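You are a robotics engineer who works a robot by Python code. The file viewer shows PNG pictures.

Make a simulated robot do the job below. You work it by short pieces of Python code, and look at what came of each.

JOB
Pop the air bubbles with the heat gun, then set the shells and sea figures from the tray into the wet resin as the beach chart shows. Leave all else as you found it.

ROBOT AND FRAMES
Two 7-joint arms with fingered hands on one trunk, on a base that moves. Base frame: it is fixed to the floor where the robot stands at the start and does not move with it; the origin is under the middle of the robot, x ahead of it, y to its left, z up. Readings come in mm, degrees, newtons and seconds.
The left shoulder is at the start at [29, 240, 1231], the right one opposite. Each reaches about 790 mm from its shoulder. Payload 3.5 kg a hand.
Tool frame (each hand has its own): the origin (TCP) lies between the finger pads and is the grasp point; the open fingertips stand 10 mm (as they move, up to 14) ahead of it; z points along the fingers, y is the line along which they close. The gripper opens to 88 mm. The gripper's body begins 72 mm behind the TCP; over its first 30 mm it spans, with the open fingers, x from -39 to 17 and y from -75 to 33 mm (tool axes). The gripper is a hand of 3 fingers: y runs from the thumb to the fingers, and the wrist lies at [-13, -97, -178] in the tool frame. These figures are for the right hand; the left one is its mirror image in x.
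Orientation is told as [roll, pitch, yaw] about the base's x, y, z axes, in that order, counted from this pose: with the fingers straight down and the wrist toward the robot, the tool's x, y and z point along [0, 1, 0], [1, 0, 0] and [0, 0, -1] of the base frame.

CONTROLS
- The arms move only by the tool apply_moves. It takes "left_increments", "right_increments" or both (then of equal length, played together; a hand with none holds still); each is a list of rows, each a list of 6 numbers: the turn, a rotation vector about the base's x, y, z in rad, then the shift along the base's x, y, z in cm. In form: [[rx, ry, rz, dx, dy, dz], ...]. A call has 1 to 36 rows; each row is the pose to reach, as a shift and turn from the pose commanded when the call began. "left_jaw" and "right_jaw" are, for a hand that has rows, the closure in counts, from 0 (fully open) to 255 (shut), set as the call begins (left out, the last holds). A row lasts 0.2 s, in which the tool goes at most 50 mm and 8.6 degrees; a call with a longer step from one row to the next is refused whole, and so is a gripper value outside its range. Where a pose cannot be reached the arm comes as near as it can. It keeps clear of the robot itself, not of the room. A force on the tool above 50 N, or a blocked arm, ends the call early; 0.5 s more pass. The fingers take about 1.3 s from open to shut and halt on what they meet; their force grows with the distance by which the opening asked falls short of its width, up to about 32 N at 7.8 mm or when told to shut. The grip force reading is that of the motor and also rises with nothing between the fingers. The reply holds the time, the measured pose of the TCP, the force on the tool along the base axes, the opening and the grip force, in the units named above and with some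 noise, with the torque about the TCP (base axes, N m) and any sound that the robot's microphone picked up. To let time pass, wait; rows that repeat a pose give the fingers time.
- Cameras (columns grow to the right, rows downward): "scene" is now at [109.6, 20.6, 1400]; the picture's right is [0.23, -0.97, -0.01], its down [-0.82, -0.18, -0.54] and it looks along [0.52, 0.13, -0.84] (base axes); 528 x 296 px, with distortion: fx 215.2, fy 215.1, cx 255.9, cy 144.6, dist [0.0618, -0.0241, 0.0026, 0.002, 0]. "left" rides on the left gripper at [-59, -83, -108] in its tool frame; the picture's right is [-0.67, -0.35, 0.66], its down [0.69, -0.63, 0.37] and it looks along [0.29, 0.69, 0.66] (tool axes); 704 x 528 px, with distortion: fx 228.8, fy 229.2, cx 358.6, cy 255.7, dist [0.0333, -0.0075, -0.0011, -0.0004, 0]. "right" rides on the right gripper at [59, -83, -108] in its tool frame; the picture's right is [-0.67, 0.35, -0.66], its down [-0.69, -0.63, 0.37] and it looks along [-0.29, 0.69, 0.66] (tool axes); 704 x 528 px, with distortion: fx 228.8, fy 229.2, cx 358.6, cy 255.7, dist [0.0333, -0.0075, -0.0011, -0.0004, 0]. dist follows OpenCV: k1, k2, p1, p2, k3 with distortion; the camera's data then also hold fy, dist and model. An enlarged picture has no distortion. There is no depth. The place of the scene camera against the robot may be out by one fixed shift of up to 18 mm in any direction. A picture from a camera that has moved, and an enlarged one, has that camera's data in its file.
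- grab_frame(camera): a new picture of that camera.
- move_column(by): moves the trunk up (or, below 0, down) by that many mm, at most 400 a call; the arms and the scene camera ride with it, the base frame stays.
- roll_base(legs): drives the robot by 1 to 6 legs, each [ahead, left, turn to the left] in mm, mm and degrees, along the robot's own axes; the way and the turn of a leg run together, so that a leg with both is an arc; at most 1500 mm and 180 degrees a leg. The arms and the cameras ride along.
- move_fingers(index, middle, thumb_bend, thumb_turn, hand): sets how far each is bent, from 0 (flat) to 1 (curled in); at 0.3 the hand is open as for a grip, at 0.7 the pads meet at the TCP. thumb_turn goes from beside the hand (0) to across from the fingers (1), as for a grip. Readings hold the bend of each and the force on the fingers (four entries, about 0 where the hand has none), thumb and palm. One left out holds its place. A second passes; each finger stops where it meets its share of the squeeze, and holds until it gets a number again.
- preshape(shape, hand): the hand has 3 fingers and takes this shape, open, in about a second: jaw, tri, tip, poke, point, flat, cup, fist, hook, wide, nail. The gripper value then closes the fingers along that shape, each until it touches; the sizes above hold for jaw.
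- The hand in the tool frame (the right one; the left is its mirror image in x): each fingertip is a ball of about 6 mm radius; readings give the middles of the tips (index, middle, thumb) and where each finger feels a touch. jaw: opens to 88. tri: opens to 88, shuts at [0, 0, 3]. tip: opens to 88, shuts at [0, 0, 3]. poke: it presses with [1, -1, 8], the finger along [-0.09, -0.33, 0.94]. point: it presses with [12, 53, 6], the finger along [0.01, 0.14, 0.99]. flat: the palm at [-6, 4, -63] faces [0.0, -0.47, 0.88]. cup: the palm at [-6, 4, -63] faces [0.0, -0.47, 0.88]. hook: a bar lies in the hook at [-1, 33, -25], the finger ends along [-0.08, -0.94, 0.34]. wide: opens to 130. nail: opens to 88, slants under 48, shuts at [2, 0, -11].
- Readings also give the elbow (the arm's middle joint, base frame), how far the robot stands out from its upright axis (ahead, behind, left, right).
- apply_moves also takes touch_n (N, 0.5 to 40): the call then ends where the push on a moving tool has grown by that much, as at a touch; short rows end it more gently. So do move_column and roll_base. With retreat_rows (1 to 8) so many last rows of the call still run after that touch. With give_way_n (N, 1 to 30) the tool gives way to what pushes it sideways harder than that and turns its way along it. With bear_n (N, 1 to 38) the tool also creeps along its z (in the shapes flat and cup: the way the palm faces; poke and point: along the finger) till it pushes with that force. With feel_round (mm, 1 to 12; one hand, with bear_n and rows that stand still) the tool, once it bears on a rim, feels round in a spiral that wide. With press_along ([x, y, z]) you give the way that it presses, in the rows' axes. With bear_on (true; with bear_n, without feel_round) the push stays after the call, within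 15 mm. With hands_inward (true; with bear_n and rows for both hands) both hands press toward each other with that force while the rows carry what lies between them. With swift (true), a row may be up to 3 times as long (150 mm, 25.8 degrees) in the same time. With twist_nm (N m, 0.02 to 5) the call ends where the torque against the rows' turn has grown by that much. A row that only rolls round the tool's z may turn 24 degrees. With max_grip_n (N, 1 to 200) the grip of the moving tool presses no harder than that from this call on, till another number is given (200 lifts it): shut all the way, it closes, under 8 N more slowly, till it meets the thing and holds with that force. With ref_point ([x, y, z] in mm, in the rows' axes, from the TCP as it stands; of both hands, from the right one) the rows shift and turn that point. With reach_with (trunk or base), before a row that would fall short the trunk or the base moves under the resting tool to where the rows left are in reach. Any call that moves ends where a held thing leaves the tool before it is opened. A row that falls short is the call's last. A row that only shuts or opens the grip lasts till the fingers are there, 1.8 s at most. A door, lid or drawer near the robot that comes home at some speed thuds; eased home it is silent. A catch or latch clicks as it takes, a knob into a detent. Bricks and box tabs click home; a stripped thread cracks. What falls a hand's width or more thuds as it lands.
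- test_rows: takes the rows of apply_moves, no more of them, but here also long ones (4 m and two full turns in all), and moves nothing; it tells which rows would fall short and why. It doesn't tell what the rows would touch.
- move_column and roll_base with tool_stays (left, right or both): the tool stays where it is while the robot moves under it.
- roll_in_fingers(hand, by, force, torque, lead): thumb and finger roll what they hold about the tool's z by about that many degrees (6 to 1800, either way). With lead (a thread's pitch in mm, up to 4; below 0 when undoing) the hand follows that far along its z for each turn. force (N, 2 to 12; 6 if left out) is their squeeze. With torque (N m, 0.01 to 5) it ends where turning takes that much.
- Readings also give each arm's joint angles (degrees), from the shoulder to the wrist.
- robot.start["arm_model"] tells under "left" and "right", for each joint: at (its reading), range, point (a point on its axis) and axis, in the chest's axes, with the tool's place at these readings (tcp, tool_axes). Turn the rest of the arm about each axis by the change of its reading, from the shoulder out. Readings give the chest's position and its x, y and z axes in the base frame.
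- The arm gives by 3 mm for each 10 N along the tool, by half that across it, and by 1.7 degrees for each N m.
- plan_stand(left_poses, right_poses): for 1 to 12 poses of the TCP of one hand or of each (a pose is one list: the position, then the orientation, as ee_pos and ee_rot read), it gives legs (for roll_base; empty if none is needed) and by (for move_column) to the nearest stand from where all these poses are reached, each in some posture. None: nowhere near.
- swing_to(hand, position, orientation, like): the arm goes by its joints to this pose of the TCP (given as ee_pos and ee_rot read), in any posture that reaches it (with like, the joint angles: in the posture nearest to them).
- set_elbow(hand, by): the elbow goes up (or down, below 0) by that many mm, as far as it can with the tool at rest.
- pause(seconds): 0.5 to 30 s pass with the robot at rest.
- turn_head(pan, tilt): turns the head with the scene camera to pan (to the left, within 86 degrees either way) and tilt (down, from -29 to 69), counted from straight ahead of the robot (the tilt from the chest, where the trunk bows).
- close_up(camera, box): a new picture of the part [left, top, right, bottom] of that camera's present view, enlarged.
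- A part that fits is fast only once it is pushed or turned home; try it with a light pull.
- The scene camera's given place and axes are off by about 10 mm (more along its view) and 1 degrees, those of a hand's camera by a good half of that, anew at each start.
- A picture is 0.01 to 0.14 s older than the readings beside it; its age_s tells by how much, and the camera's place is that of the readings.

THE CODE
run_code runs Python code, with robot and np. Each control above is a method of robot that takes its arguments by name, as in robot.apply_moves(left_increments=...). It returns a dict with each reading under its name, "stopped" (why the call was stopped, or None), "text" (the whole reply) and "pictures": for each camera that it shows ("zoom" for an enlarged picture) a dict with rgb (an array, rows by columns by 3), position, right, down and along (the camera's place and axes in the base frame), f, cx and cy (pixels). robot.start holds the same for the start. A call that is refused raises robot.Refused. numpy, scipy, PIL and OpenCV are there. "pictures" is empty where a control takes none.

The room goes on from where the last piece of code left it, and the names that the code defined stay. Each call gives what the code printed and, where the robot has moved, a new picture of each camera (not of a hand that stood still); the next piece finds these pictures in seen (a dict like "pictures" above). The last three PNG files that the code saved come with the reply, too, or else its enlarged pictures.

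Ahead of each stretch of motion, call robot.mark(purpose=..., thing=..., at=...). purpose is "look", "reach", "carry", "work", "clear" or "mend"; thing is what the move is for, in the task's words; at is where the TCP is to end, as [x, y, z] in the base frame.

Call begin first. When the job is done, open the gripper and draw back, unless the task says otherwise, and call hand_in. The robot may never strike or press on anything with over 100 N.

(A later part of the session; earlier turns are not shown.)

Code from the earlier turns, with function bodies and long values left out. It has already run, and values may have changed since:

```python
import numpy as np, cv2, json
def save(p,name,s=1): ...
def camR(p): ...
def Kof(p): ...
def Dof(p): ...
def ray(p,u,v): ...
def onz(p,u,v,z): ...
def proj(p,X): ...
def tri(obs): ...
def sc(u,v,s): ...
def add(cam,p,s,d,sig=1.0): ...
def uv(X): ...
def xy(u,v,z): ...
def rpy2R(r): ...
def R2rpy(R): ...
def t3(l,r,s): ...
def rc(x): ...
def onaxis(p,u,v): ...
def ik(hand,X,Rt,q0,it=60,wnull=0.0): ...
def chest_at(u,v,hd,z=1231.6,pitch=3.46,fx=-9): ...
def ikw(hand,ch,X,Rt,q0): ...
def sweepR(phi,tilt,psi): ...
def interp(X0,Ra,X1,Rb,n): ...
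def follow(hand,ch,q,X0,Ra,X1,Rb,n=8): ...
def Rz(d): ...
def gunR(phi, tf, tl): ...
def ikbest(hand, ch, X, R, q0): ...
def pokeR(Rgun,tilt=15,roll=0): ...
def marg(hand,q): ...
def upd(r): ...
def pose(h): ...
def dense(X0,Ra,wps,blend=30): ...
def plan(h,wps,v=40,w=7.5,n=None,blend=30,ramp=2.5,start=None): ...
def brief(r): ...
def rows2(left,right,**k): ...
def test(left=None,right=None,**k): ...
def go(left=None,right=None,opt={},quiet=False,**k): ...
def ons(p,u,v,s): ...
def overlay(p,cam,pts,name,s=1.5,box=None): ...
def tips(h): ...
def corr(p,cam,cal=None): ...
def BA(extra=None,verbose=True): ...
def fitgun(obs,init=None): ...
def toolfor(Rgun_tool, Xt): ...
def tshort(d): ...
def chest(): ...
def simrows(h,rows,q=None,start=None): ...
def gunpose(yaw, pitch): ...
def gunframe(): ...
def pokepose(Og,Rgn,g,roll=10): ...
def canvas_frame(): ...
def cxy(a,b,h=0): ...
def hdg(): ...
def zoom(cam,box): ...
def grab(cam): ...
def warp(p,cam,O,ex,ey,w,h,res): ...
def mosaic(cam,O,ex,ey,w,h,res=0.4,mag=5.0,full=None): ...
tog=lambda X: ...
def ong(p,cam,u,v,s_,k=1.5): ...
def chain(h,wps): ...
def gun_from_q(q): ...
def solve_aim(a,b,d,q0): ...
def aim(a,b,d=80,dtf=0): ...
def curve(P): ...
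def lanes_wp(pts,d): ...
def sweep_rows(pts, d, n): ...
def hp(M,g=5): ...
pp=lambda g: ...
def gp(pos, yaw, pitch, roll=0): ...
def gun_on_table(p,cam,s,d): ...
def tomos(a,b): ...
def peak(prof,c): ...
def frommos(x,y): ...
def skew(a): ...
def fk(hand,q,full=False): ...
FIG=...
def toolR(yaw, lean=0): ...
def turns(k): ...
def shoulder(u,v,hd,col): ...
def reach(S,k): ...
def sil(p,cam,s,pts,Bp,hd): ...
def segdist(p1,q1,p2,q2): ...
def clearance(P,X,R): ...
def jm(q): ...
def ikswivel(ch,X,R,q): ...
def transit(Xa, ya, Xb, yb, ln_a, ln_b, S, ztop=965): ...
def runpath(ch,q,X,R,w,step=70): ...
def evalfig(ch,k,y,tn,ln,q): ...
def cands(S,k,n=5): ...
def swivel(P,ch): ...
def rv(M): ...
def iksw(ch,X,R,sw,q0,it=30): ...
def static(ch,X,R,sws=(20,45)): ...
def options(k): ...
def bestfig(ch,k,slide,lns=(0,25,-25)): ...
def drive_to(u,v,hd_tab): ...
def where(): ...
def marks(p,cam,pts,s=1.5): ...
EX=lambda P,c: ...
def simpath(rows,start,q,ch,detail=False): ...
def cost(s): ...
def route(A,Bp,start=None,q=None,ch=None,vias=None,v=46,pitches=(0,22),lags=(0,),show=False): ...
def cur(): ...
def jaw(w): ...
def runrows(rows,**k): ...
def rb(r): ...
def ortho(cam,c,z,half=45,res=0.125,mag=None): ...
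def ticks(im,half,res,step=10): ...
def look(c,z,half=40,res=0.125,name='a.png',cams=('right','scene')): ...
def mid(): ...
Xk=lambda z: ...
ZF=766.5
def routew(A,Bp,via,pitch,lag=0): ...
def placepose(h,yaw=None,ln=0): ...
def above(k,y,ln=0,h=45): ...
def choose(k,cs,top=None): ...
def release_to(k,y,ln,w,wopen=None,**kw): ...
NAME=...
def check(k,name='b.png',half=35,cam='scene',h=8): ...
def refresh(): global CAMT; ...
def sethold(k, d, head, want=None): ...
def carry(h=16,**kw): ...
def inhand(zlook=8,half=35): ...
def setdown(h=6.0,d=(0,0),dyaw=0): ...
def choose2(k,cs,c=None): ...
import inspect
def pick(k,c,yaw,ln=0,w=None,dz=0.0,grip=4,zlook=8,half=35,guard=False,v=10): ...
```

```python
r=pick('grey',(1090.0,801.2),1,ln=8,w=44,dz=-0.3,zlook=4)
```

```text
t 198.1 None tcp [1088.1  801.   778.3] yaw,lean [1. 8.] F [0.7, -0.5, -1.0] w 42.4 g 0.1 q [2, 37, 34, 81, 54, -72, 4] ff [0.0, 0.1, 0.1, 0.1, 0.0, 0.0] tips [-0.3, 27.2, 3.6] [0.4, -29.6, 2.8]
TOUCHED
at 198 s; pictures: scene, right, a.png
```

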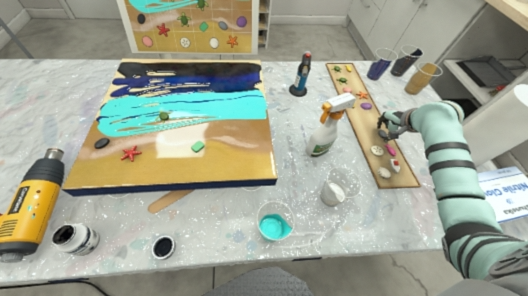

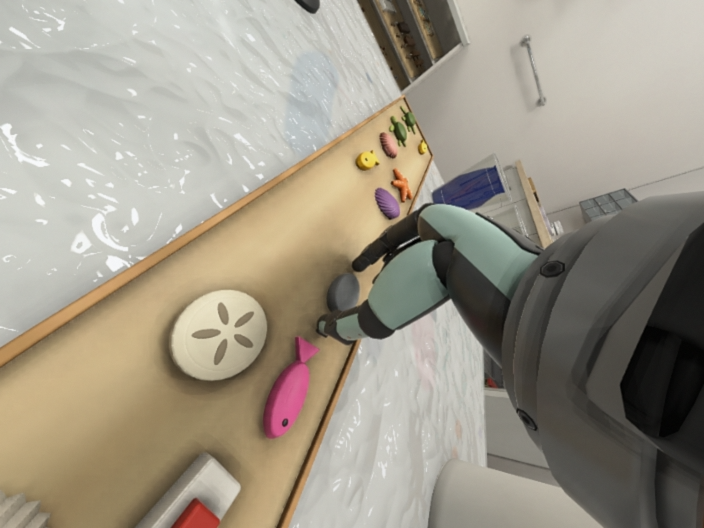

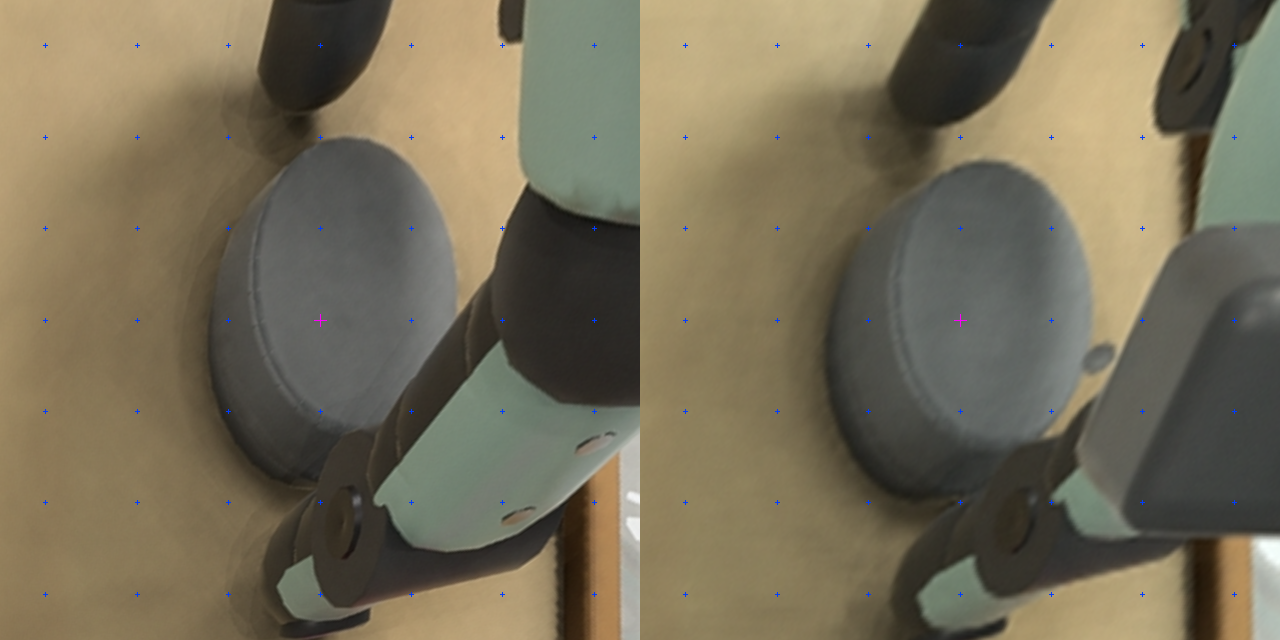

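```python
g=robot.grab_frame(camera='right');print([k for k in g.keys()]);print(g.get('right_ee_pos'), g['text'][:300])
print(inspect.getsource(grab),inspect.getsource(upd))
```

```text
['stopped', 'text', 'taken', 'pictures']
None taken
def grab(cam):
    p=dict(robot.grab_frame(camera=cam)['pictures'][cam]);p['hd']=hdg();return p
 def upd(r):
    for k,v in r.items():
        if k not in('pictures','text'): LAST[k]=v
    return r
at 198 s; pictures: none, as the robot has not moved
```

```python
def nowpose():
    p=grab('right');Cc=np.array([p['right'],p['down'],p['along']]).T
    Ct=np.array([[-0.67,0.35,-0.66],[-0.69,-0.63,0.37],[-0.29,0.69,0.66]]).T;U_,_,V_=np.linalg.svd(Cc@np.linalg.inv(Ct));Rr=U_@V_
    return np.array(p['position'])-Rr@np.array([59,-83,-108.]),Rr
print(uv(nowpose()[0]),uv(pose('right')[0]))
def shut(zlook=4,dv=(0,0,0),grip=4,half=35):
    r=upd(robot.apply_moves(right_increments=[[0,0,0,*[float(x)/10 for x in xy(*dv)]]]*2,right_jaw=255,max_grip_n=grip));rb(r)
    for i in range(3):
        if min(r['right_finger forces'][0],r['right_finger forces'][4])>1.2: break
        r=upd(robot.pause(seconds=0.5));rb(r)
    X,R=pose('right');look(uv(X+R@np.array([0,-0.3,3.0]))[:2],ZF+zlook,half=half,res=half/320)
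    return r
print(xy(0,0,0))
r=shut(dv=(0.8,0,-0.5))
```

```text
[1088.3  800.8  775.6] [1088.1  801.   778.3]
[0. 0. 0.]
t 199.4 None tcp [1088.4  802.5  778.3] yaw,lean [1. 8.] F [0.4, 0.0, 0.3] w 28.9 g 3.8 q [2, 37, 34, 81, 54, -72, 4] ff [3.3, 0.0, 0.0, 0.0, 3.5, 0.0] tips [-0.2, 18.4, 3.6] [-0.4, -22.1, 1.3] right_touch: [[0.6, 15.1, 3.5], -, [0.5, -16.6, 3.7]]
at 199 s; pictures: scene, right, a.png
```

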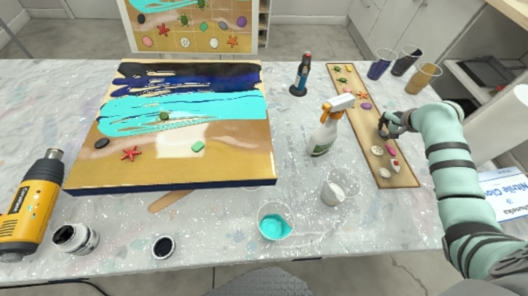

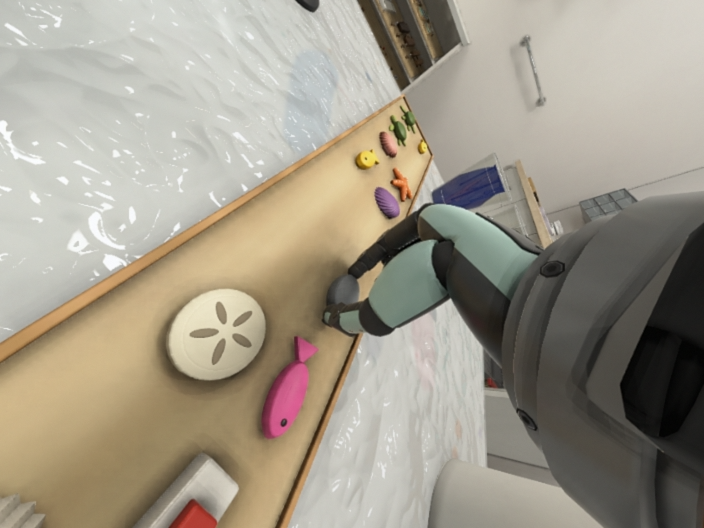

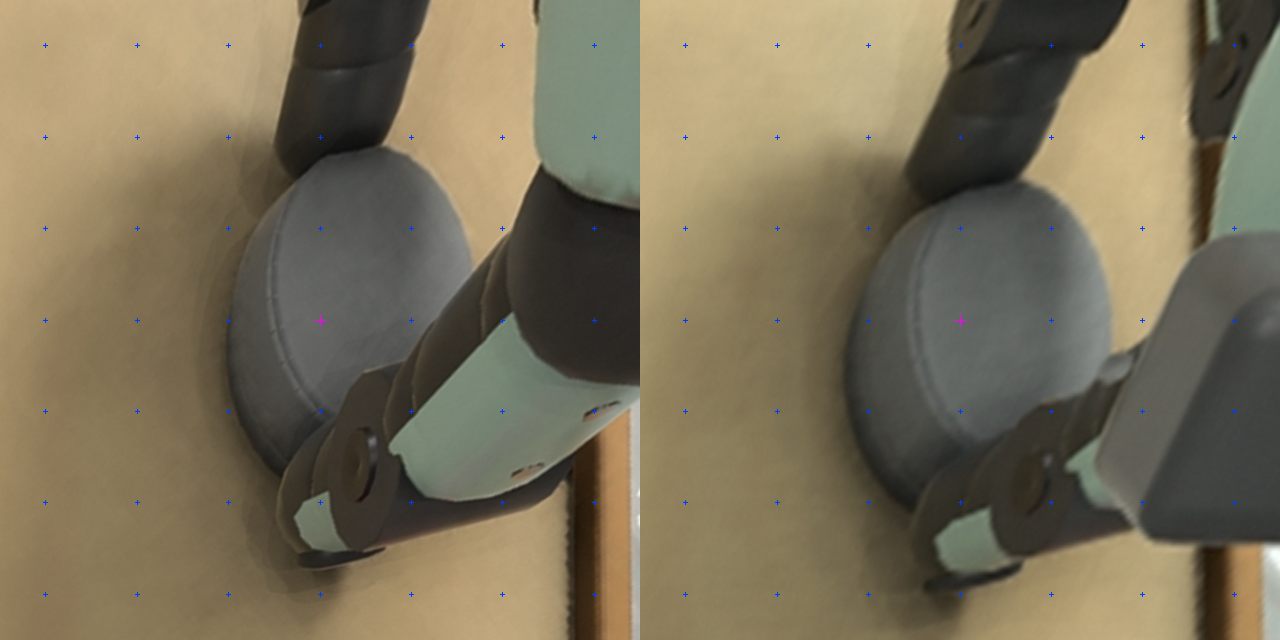

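```python
sethold('grey',(1.3,0.0),90.5,want=62)
r=carry()
inhand(4)
```

```text
{'k': 'grey', 'off': array([-0.1, -0.3, 11.9]), 'yaw': np.float64(62.900000000000006), 'ln': np.float64(8.000048108032573)}
13 {'err': np.float64(0.3), 'cl': (41, 'upper', 'cup'), 'jm': (17, 4), 'dq': 10, 'sw': 47, 'j6': 74, 'n': 19} ((850, 820, 1035, 940), 12, -0.6)
t 204.5 None tcp [586.8 698.4 896.2] yaw,lean [62.7  7.9] F [0.6, -0.6, 0.0] w 26.9 g 4.4 q [31, 37, -27, 122, 67, -99, 37] ff [2.9, 0.0, 0.0, 0.0, 2.9, 0.1] tips [-0.2, 18.4, 3.6] [-0.2, -21.2, 2.0] right_touch: [[-1.0, 13.0, 4.2], -, [-1.5, -15.6, 4.0]]
predicted [587.8 699.7 884.4] target [588.3 700.7 870. ]
at 205 s; pictures: scene, right, a.png, b.png
```

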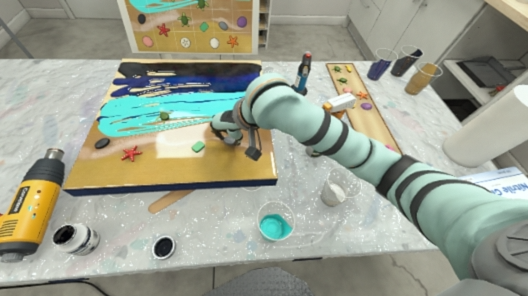

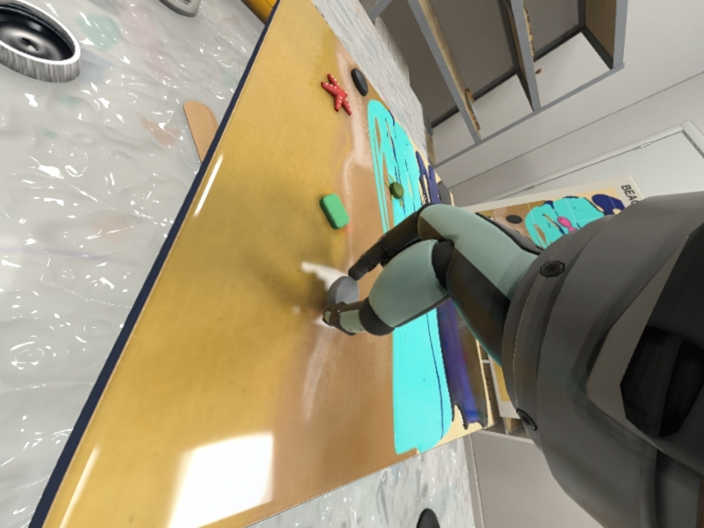

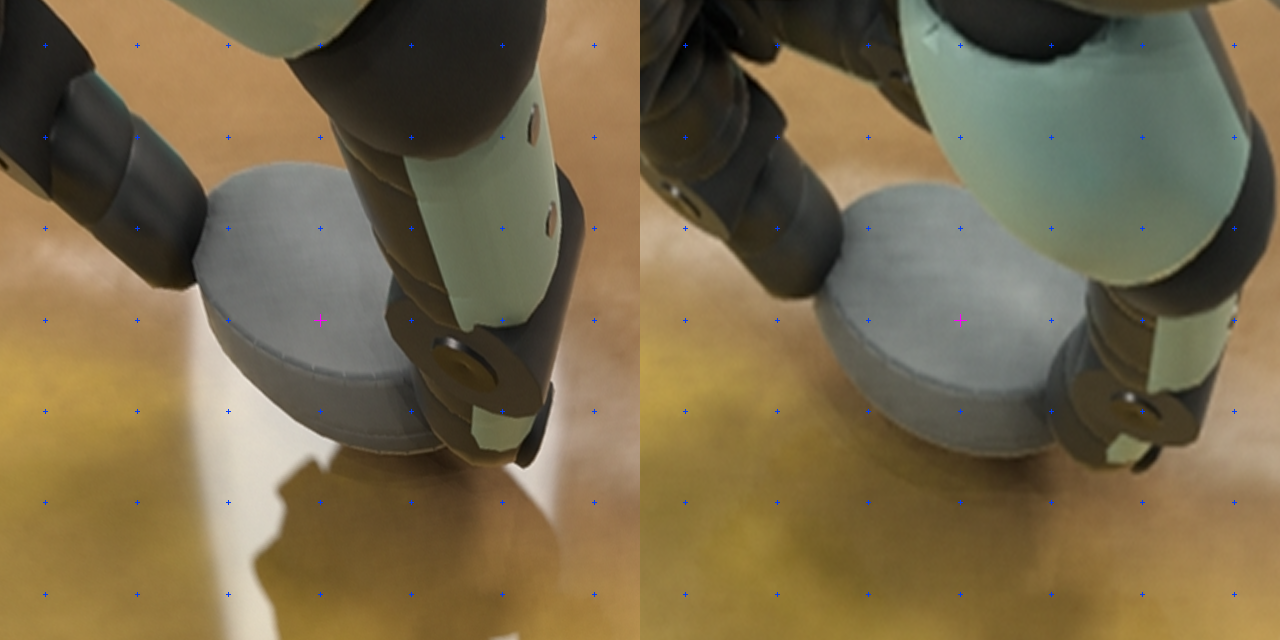

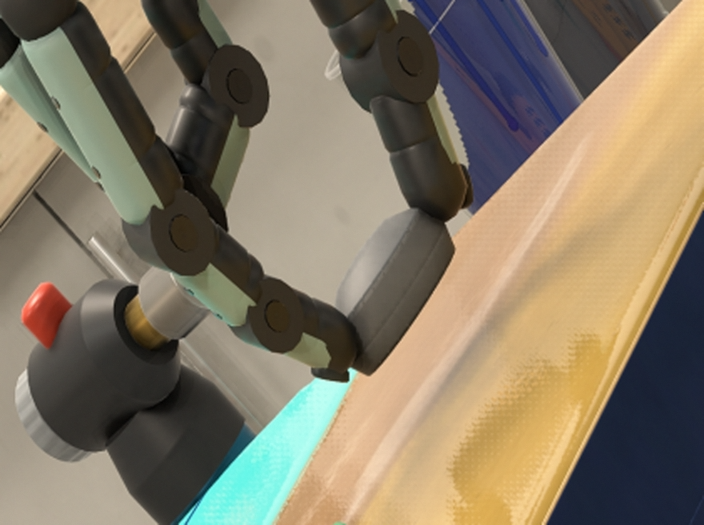

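```python
setdown(4.8)
r=release_to('dollar',0,0,48)
look(FIG['dollar'][:2],ZF+6,half=40);check('grey',half=40,h=7);check('dollar',half=40,name='c.png');
```

```text
t 205.5 None tcp [589.9 699.5 886.6] yaw,lean [63.2  7.9] F [-1.3, -0.2, 0.2] w 26.9 g 4.4 q [30, 37, -27, 121, 66, -96, 35] ff [2.9, 0.0, 0.0, 0.0, 3.1, 0.1] tips [-0.2, 18.4, 3.6] [-0.2, -21.2, 2.0] right_touch: [[-0.9, 14.0, 4.6], -, [-0.5, -16.5, 3.9]]
bottom at [590.9 700.9   4.8]
t 206.7 None tcp [589.7 699.5 886.9] yaw,lean [63.2  8. ] F [-0.3, -0.3, -0.2] w 40.0 g 0.1 q [30, 37, -27, 121, 66, -97, 35] ff [0.0, 0.1, 0.0, 0.0, 0.0, 0.0] tips [0.5, 26.3, 3.3] [0.6, -27.6, 1.4]
12 {'err': np.float64(0.3), 'cl': (44, 'upper', 'cup'), 'jm': (18, 4), 'dq': 9, 'sw': 38, 'j6': 84, 'n': 18} ((850, 820, 1035, 940), 0, -0.6)
t 211.3 None tcp [1047.   735.9  810.6] yaw,lean [-0.3  0.2] F [-0.2, -0.1, -0.3] w 46.3 g 0.1 q [-8, 30, 39, 102, 63, -84, 16] ff [0.0, 0.1, 0.0, 0.0, 0.0, 0.1] tips [-0.3, 28.7, 2.7] [-0.2, -30.9, 2.1]
at 211 s; pictures: scene, right, a.png, b.png, c.png
```

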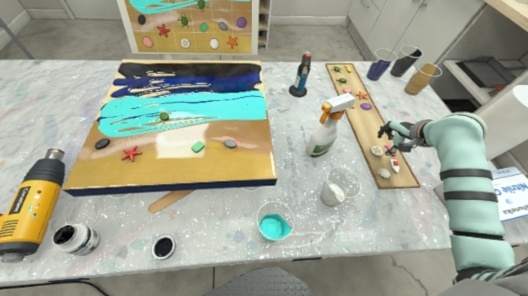

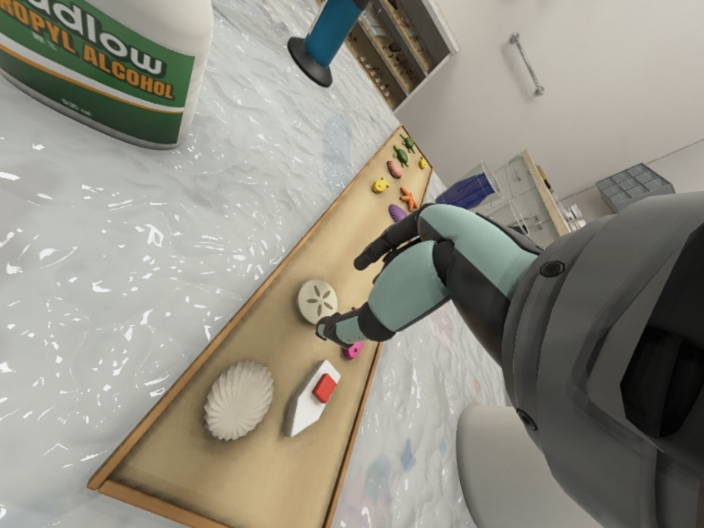

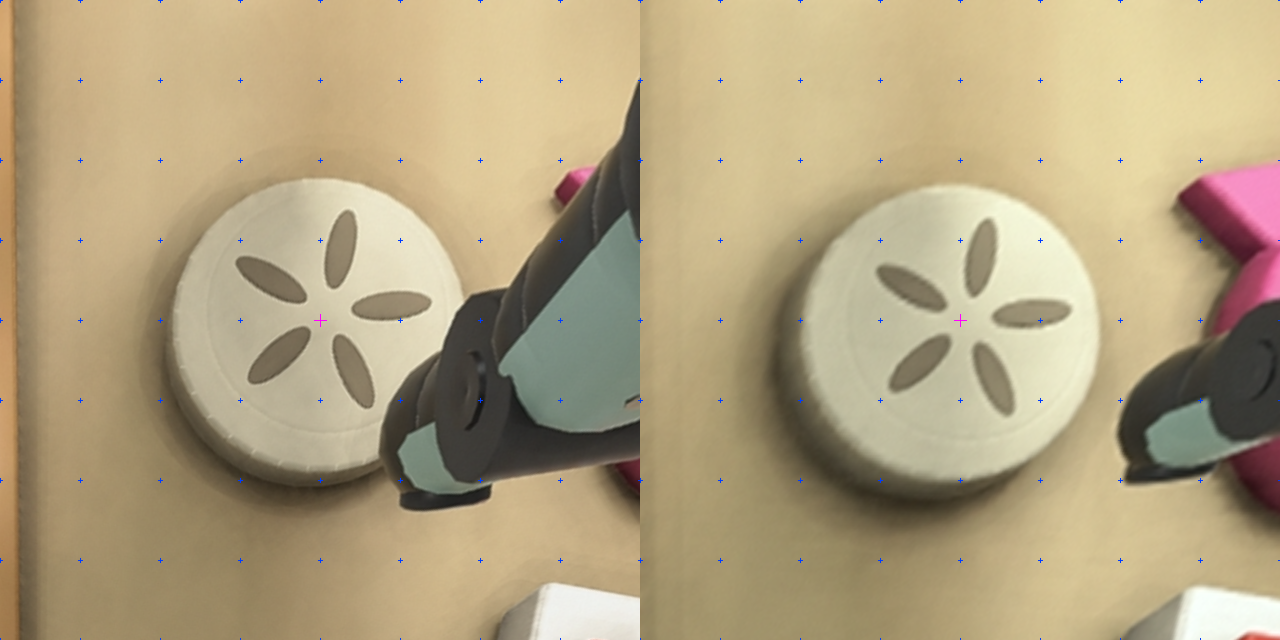

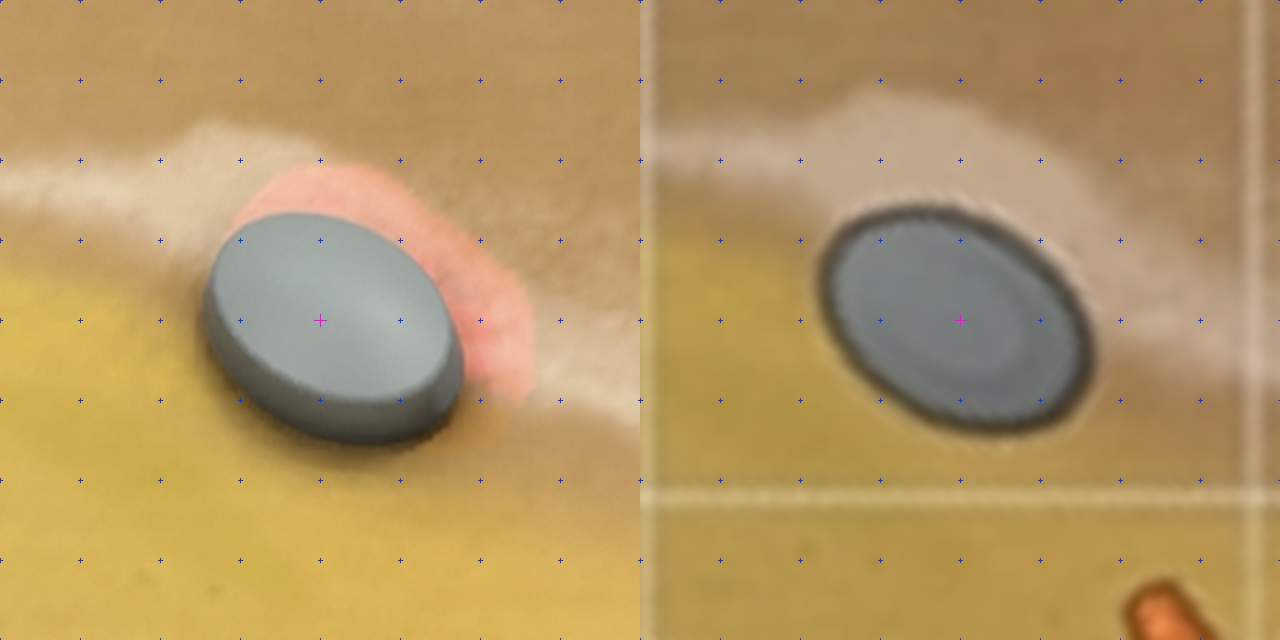

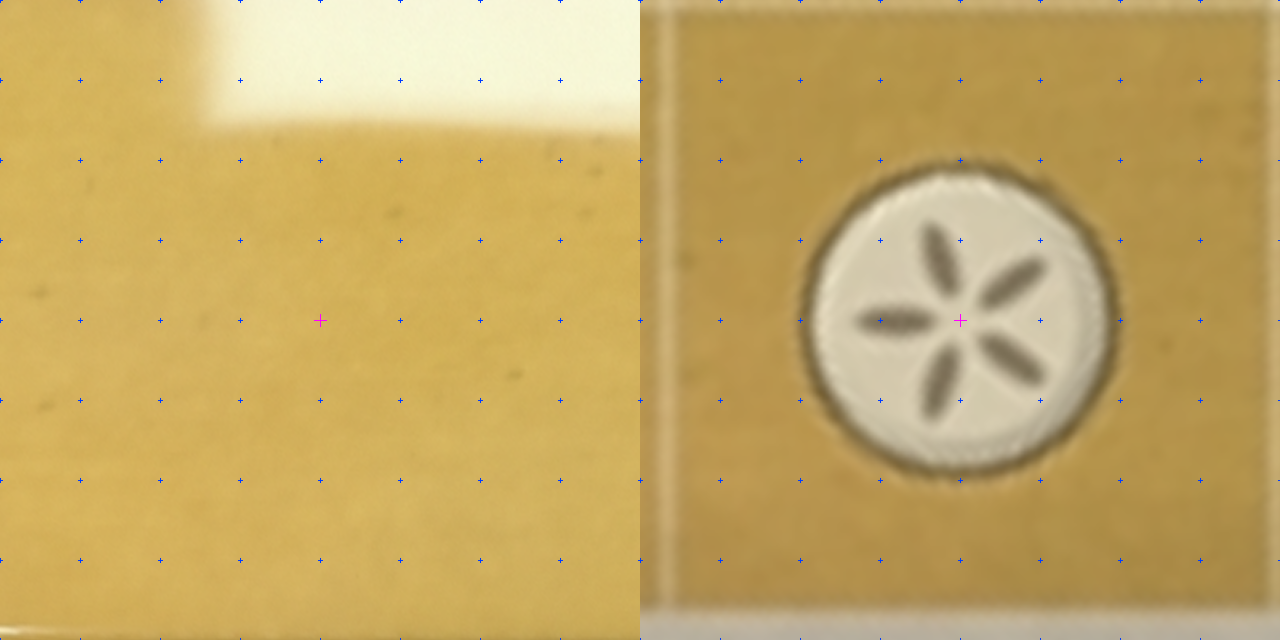

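```python
o=[check(k,name=None,half=40,h=2) for k in('glass','grey','black','t3')]
save(np.vstack([np.hstack([o[0][:,:640],o[1][:,:640]]),np.hstack([o[2][:,:640],o[3][:,:640]])]),'b.png')
```

```text
at 211 s; pictures: b.png
```

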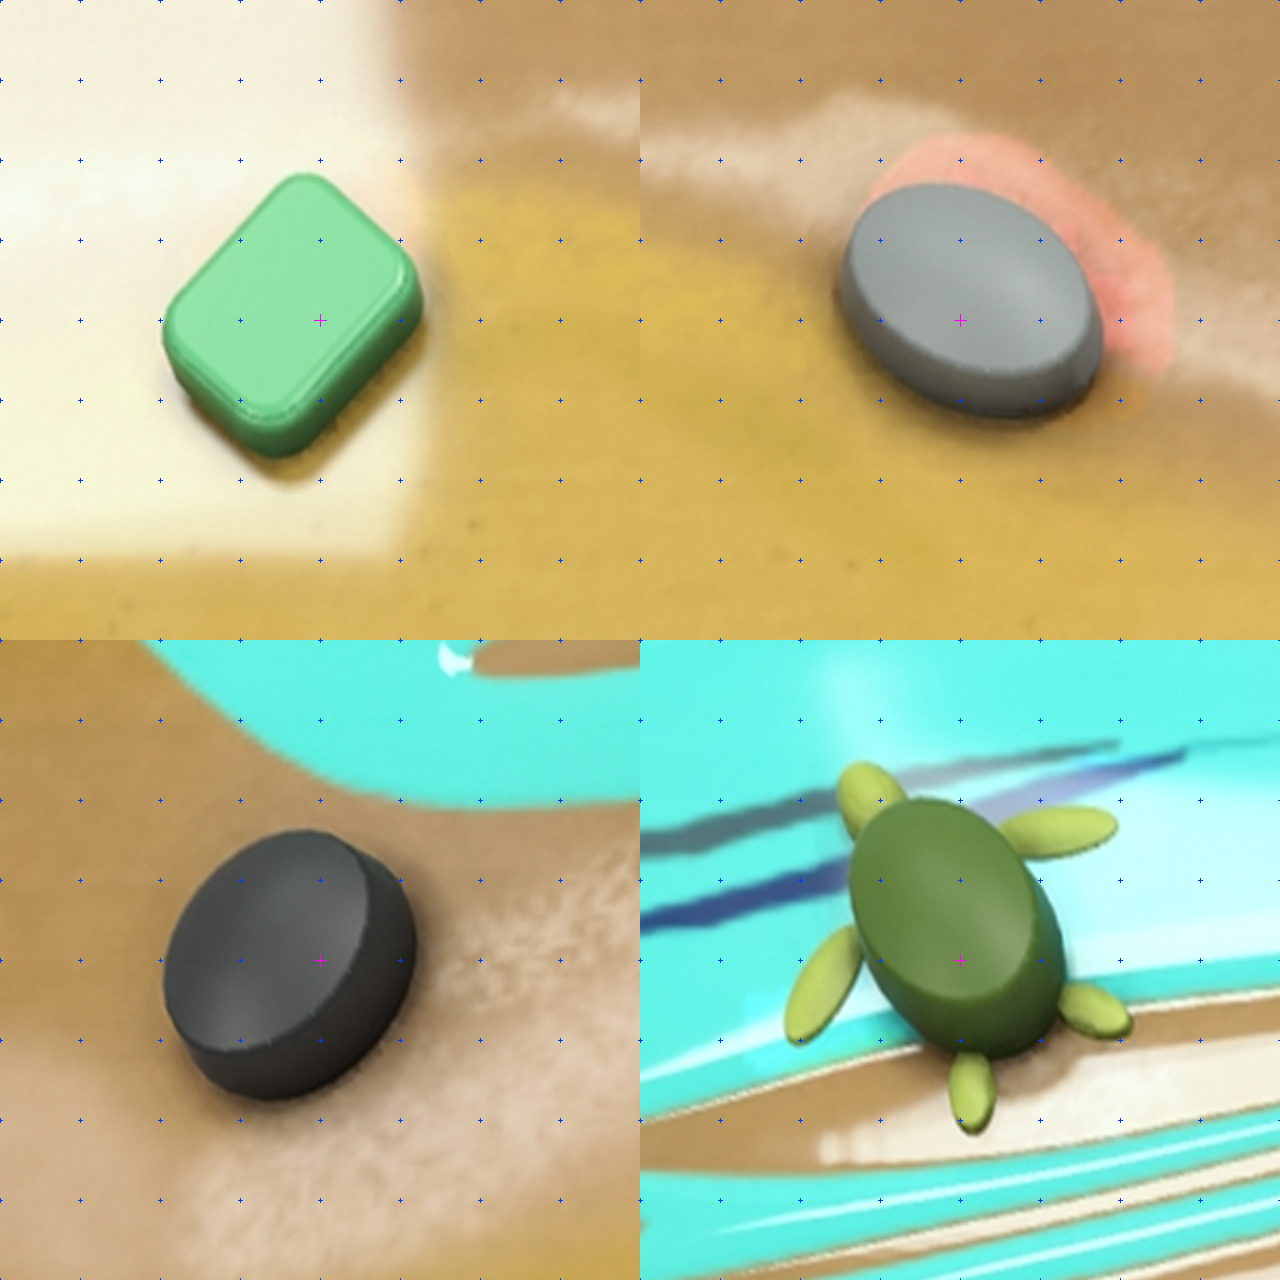

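```python
robot.mark(purpose='reach',thing='sand dollar',at=[float(x) for x in xy(1045.5,735.5,ZF+4)])
r=upd(robot.preshape(shape='nail',hand='right'));rb(r)
Rt=toolR(0,0)
r=go(right=[(xy(1045.5,735.3,ZF+20),Rt)],v=8,ramp=2,opt=dict(right_jaw=jaw(48)),quiet=True);rb(r)
look((1045.5,735.3),ZF+5,half=40)
X,R=pose('right')
U=proj(corr(grab('left'),'left'),X)[0];print(U)
```

```text
t 212.2 None tcp [1047.   736.   810.5] yaw,lean [-0.3  0.1] F [-0.5, -1.0, 0.1] w 78.5 g 0.0 q [-8, 30, 39, 102, 63, -84, 16] ff [0.0, 0.0, 0.0, 0.1, 0.0, 0.0] tips [0.5, 48.6, 2.3] [0.4, -49.7, 1.2]
t 213.8 None tcp [1042.9  736.1  786.8] yaw,lean [0.2 0.1] F [0.0, 0.5, -0.6] w 47.1 g 0.1 q [-8, 28, 38, 100, 61, -80, 12] ff [0.0, 0.0, 0.1, 0.0, 0.0, 0.0] tips [0.3, 28.3, -11.0] [0.1, -30.5, -9.3]
[348.6  12.8]
at 214 s; pictures: scene, right, a.png
```

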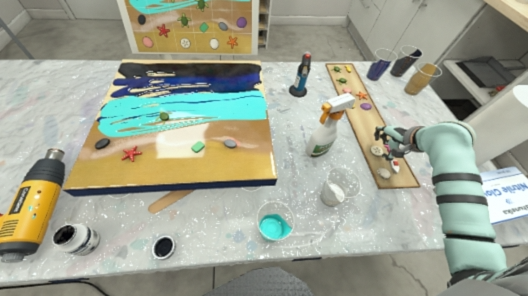

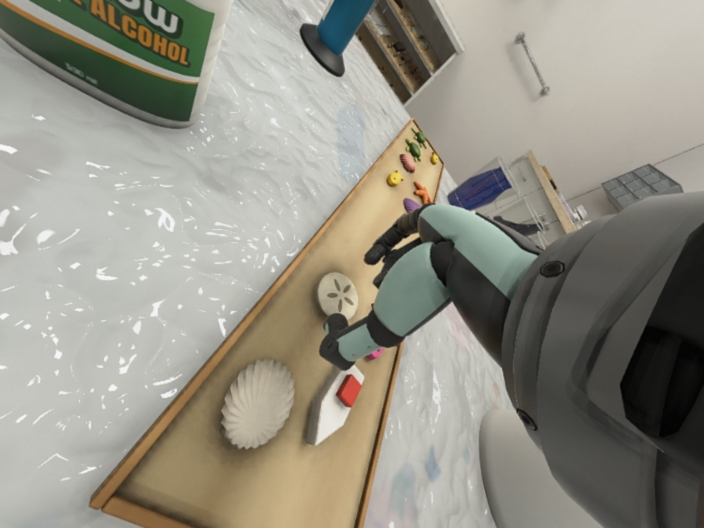

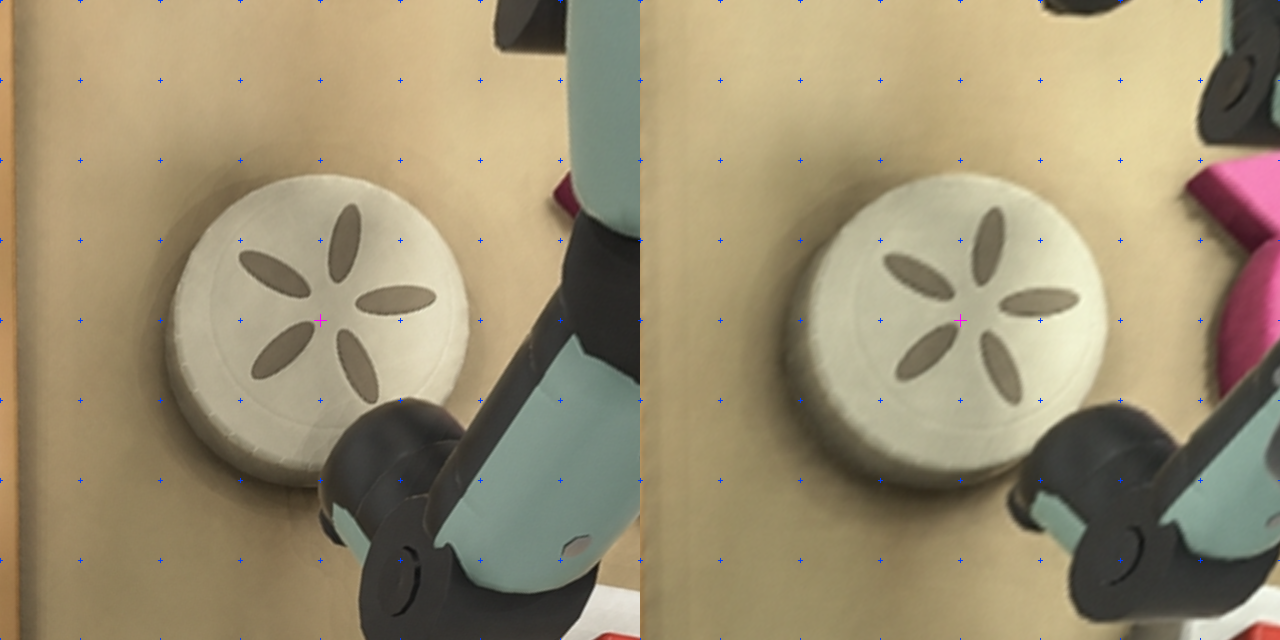

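```python
d=xy(2.0,0.3,0)/10
r=upd(robot.apply_moves(right_increments=[[0,0,0,float(d[0]*f),float(d[1]*f),z] for f,z in((.4,-.5),(.8,-1.2),(1,-1.7),(1,-1.9))]));rb(r)
r=upd(robot.apply_moves(right_increments=[[0.]*6]*2,bear_n=2.5));rb(r)
```

```text
t 214.9 None tcp [1043.9  734.4  768.5] yaw,lean [0.2 0.1] F [-0.4, 0.0, 0.7] w 48.0 g 0.0 q [-7, 27, 37, 97, 59, -76, 9] ff [0.1, 0.1, 0.0, 0.0, 0.1, 0.0] tips [0.0, 29.4, -10.9] [-0.1, -30.5, -11.4]
t 215.5 None tcp [1043.2  735.8  766.9] yaw,lean [0.2 0.1] F [0.5, 0.6, -0.4] w 48.0 g 0.1 q [-7, 27, 37, 97, 59, -76, 9] ff [0.0, 0.0, 0.0, 0.1, 0.0, 0.1] tips [0.0, 29.4, -10.9] [-0.1, -30.5, -11.4]
at 216 s; pictures: scene, right
```

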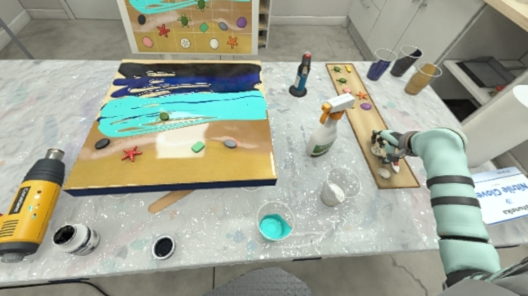

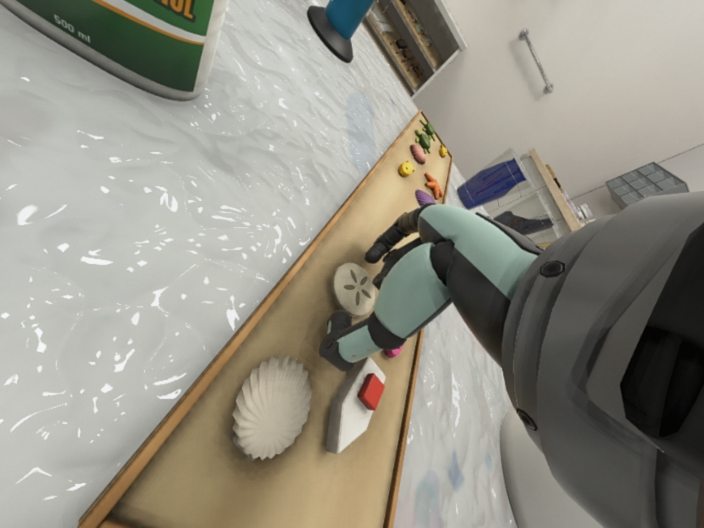

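```python
d=xy(1.8,0.0,0)/10
r=upd(robot.apply_moves(right_increments=[[0,0,0,float(d[0]),float(d[1]),0]]*5,bear_n=3));rb(r)
if r['right_wrist_force'][2]>1.5:
    r=upd(robot.apply_moves(right_increments=[[0.]*6]*2,right_jaw=255,max_grip_n=5,bear_n=3));rb(r)
X,R=pose('right');look(uv(X+R@np.array([0,-0.3,3.0]))[:2],ZF+5,half=35,res=35/320)
```

```text
t 217.0 None tcp [1045.6  736.   762.4] yaw,lean [0.2 0.1] F [-0.6, 0.4, 1.5] w 48.0 g 0.0 q [-7, 27, 37, 96, 59, -75, 8] ff [0.0, 0.0, 0.0, 0.1, 1.4, 0.0] tips [0.0, 29.4, -10.9] [-0.1, -30.5, -11.4] right_touch: [-, -, [-2.9, -27.3, -4.2]]
at 217 s; pictures: scene, right, a.png
```

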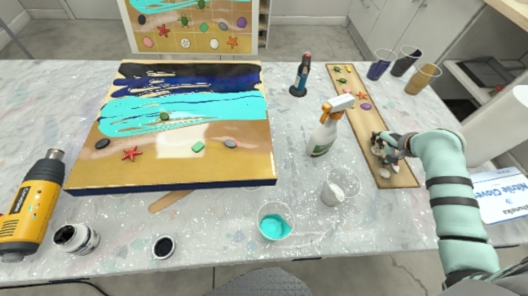

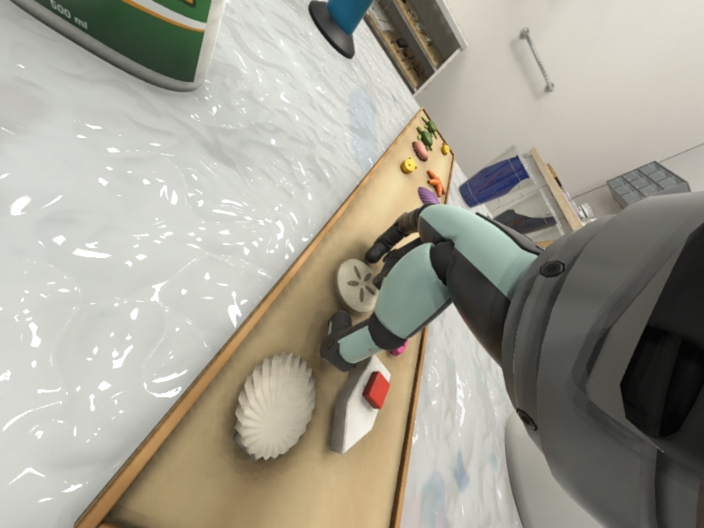

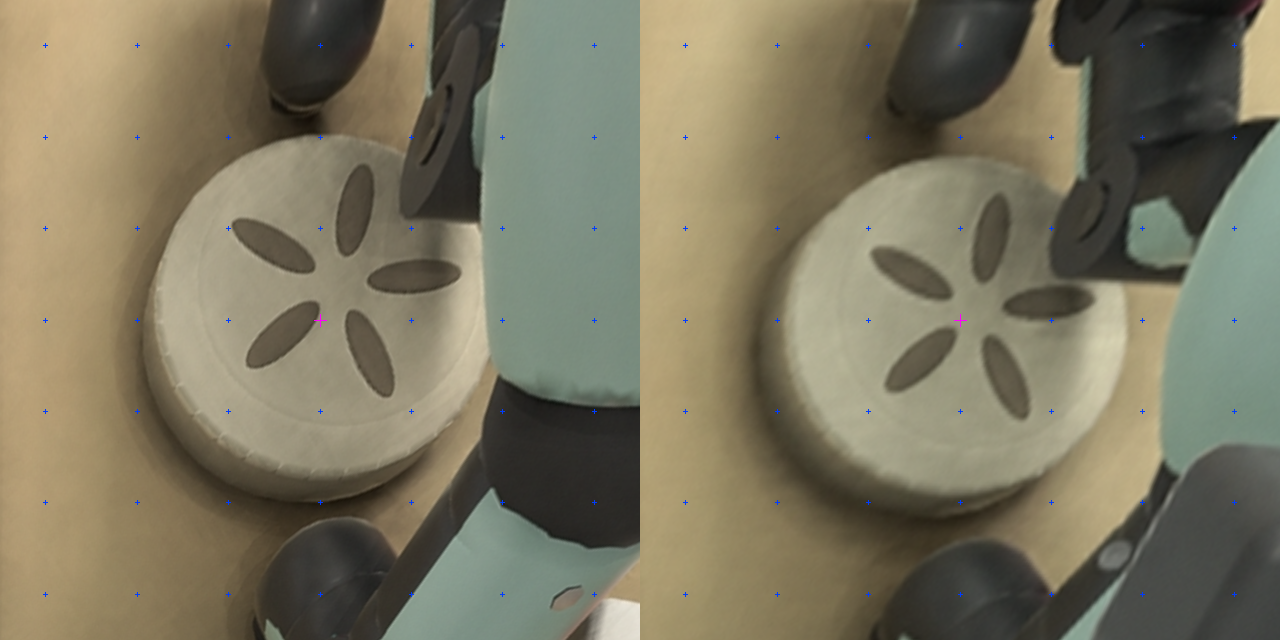

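```python
r=upd(robot.apply_moves(right_increments=[[0.]*6]*2,right_jaw=255,max_grip_n=5,bear_n=3));rb(r)
X,R=pose('right');look(uv(X+R@np.array([0,-0.3,3.0]))[:2],ZF+5,half=35,res=35/320)
```

```text
t 218.9 None tcp [1046.2  736.4  762.1] yaw,lean [0.2 0.1] F [-0.1, -1.0, 3.3] w 32.0 g 4.7 q [-7, 27, 37, 95, 59, -75, 8] ff [5.8, 0.0, 0.0, 0.1, 6.4, 0.0] tips [0.8, 20.7, -11.1] [2.1, -22.8, -10.9] right_touch: [[2.1, 17.9, -10.0], -, [0.6, -18.8, -10.4]]
at 219 s; pictures: scene, right, a.png
```

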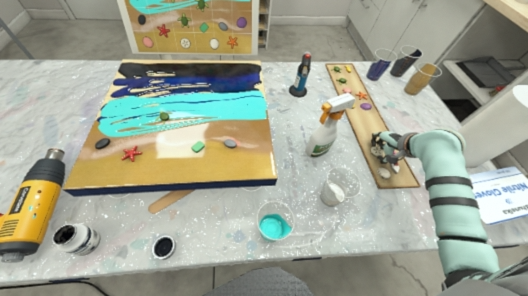

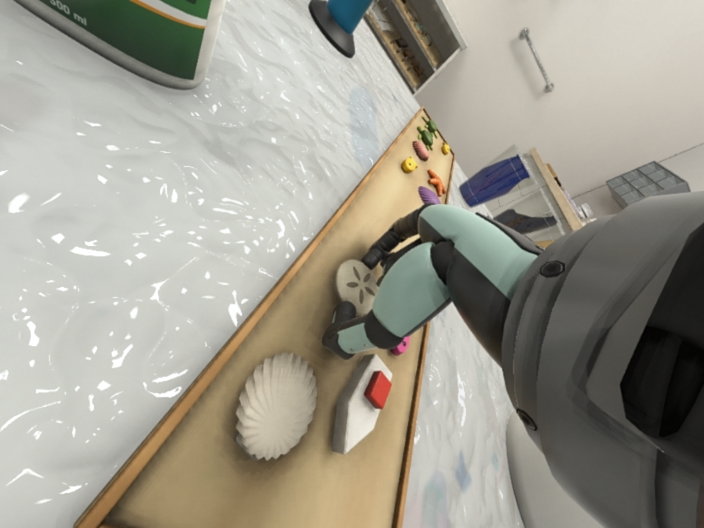

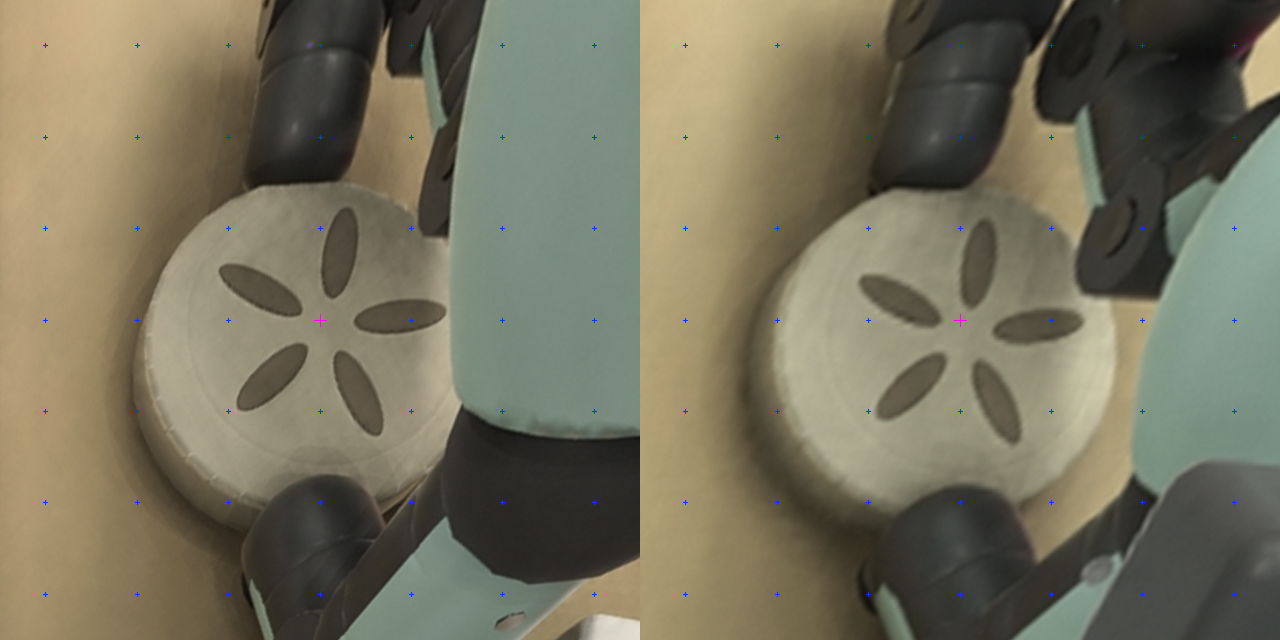

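```python
sethold('dollar',(-0.7,-2.0),5,want=31)
r=carry(h=18)
inhand(5)
```

```text
{'k': 'dollar', 'off': array([ 0.7, -2.3, -4.4]), 'yaw': np.float64(31.6), 'ln': np.float64(0.10000015230859391)}
14 {'err': np.float64(0.0), 'cl': (45, 'thumb', 'sprayhead'), 'jm': (15, 4), 'dq': 8, 'sw': 46, 'j6': 78, 'n': 22} ((850, 820, 1035, 940), 12, 0)
t 223.2 stopped in row 20 (right hand): the held thing left the tool; the commanded pose is now the measured one tcp [575.6 705.4 981.5] yaw,lean [25.1  0.4] F [0.0, -0.6, -0.6] w 16.6 g 0.1 q [44, 35, -31, 128, 72, -131, 99] ff [0.0, 0.1, 0.0, 0.0, 0.1, 0.0] tips [2.3, 11.5, -9.8] [1.9, -16.4, -11.7]
predicted [576.  702.7 985.7] target [433.5 637.6 870. ]
at 224 s; pictures: scene, right, a.png, b.png
```

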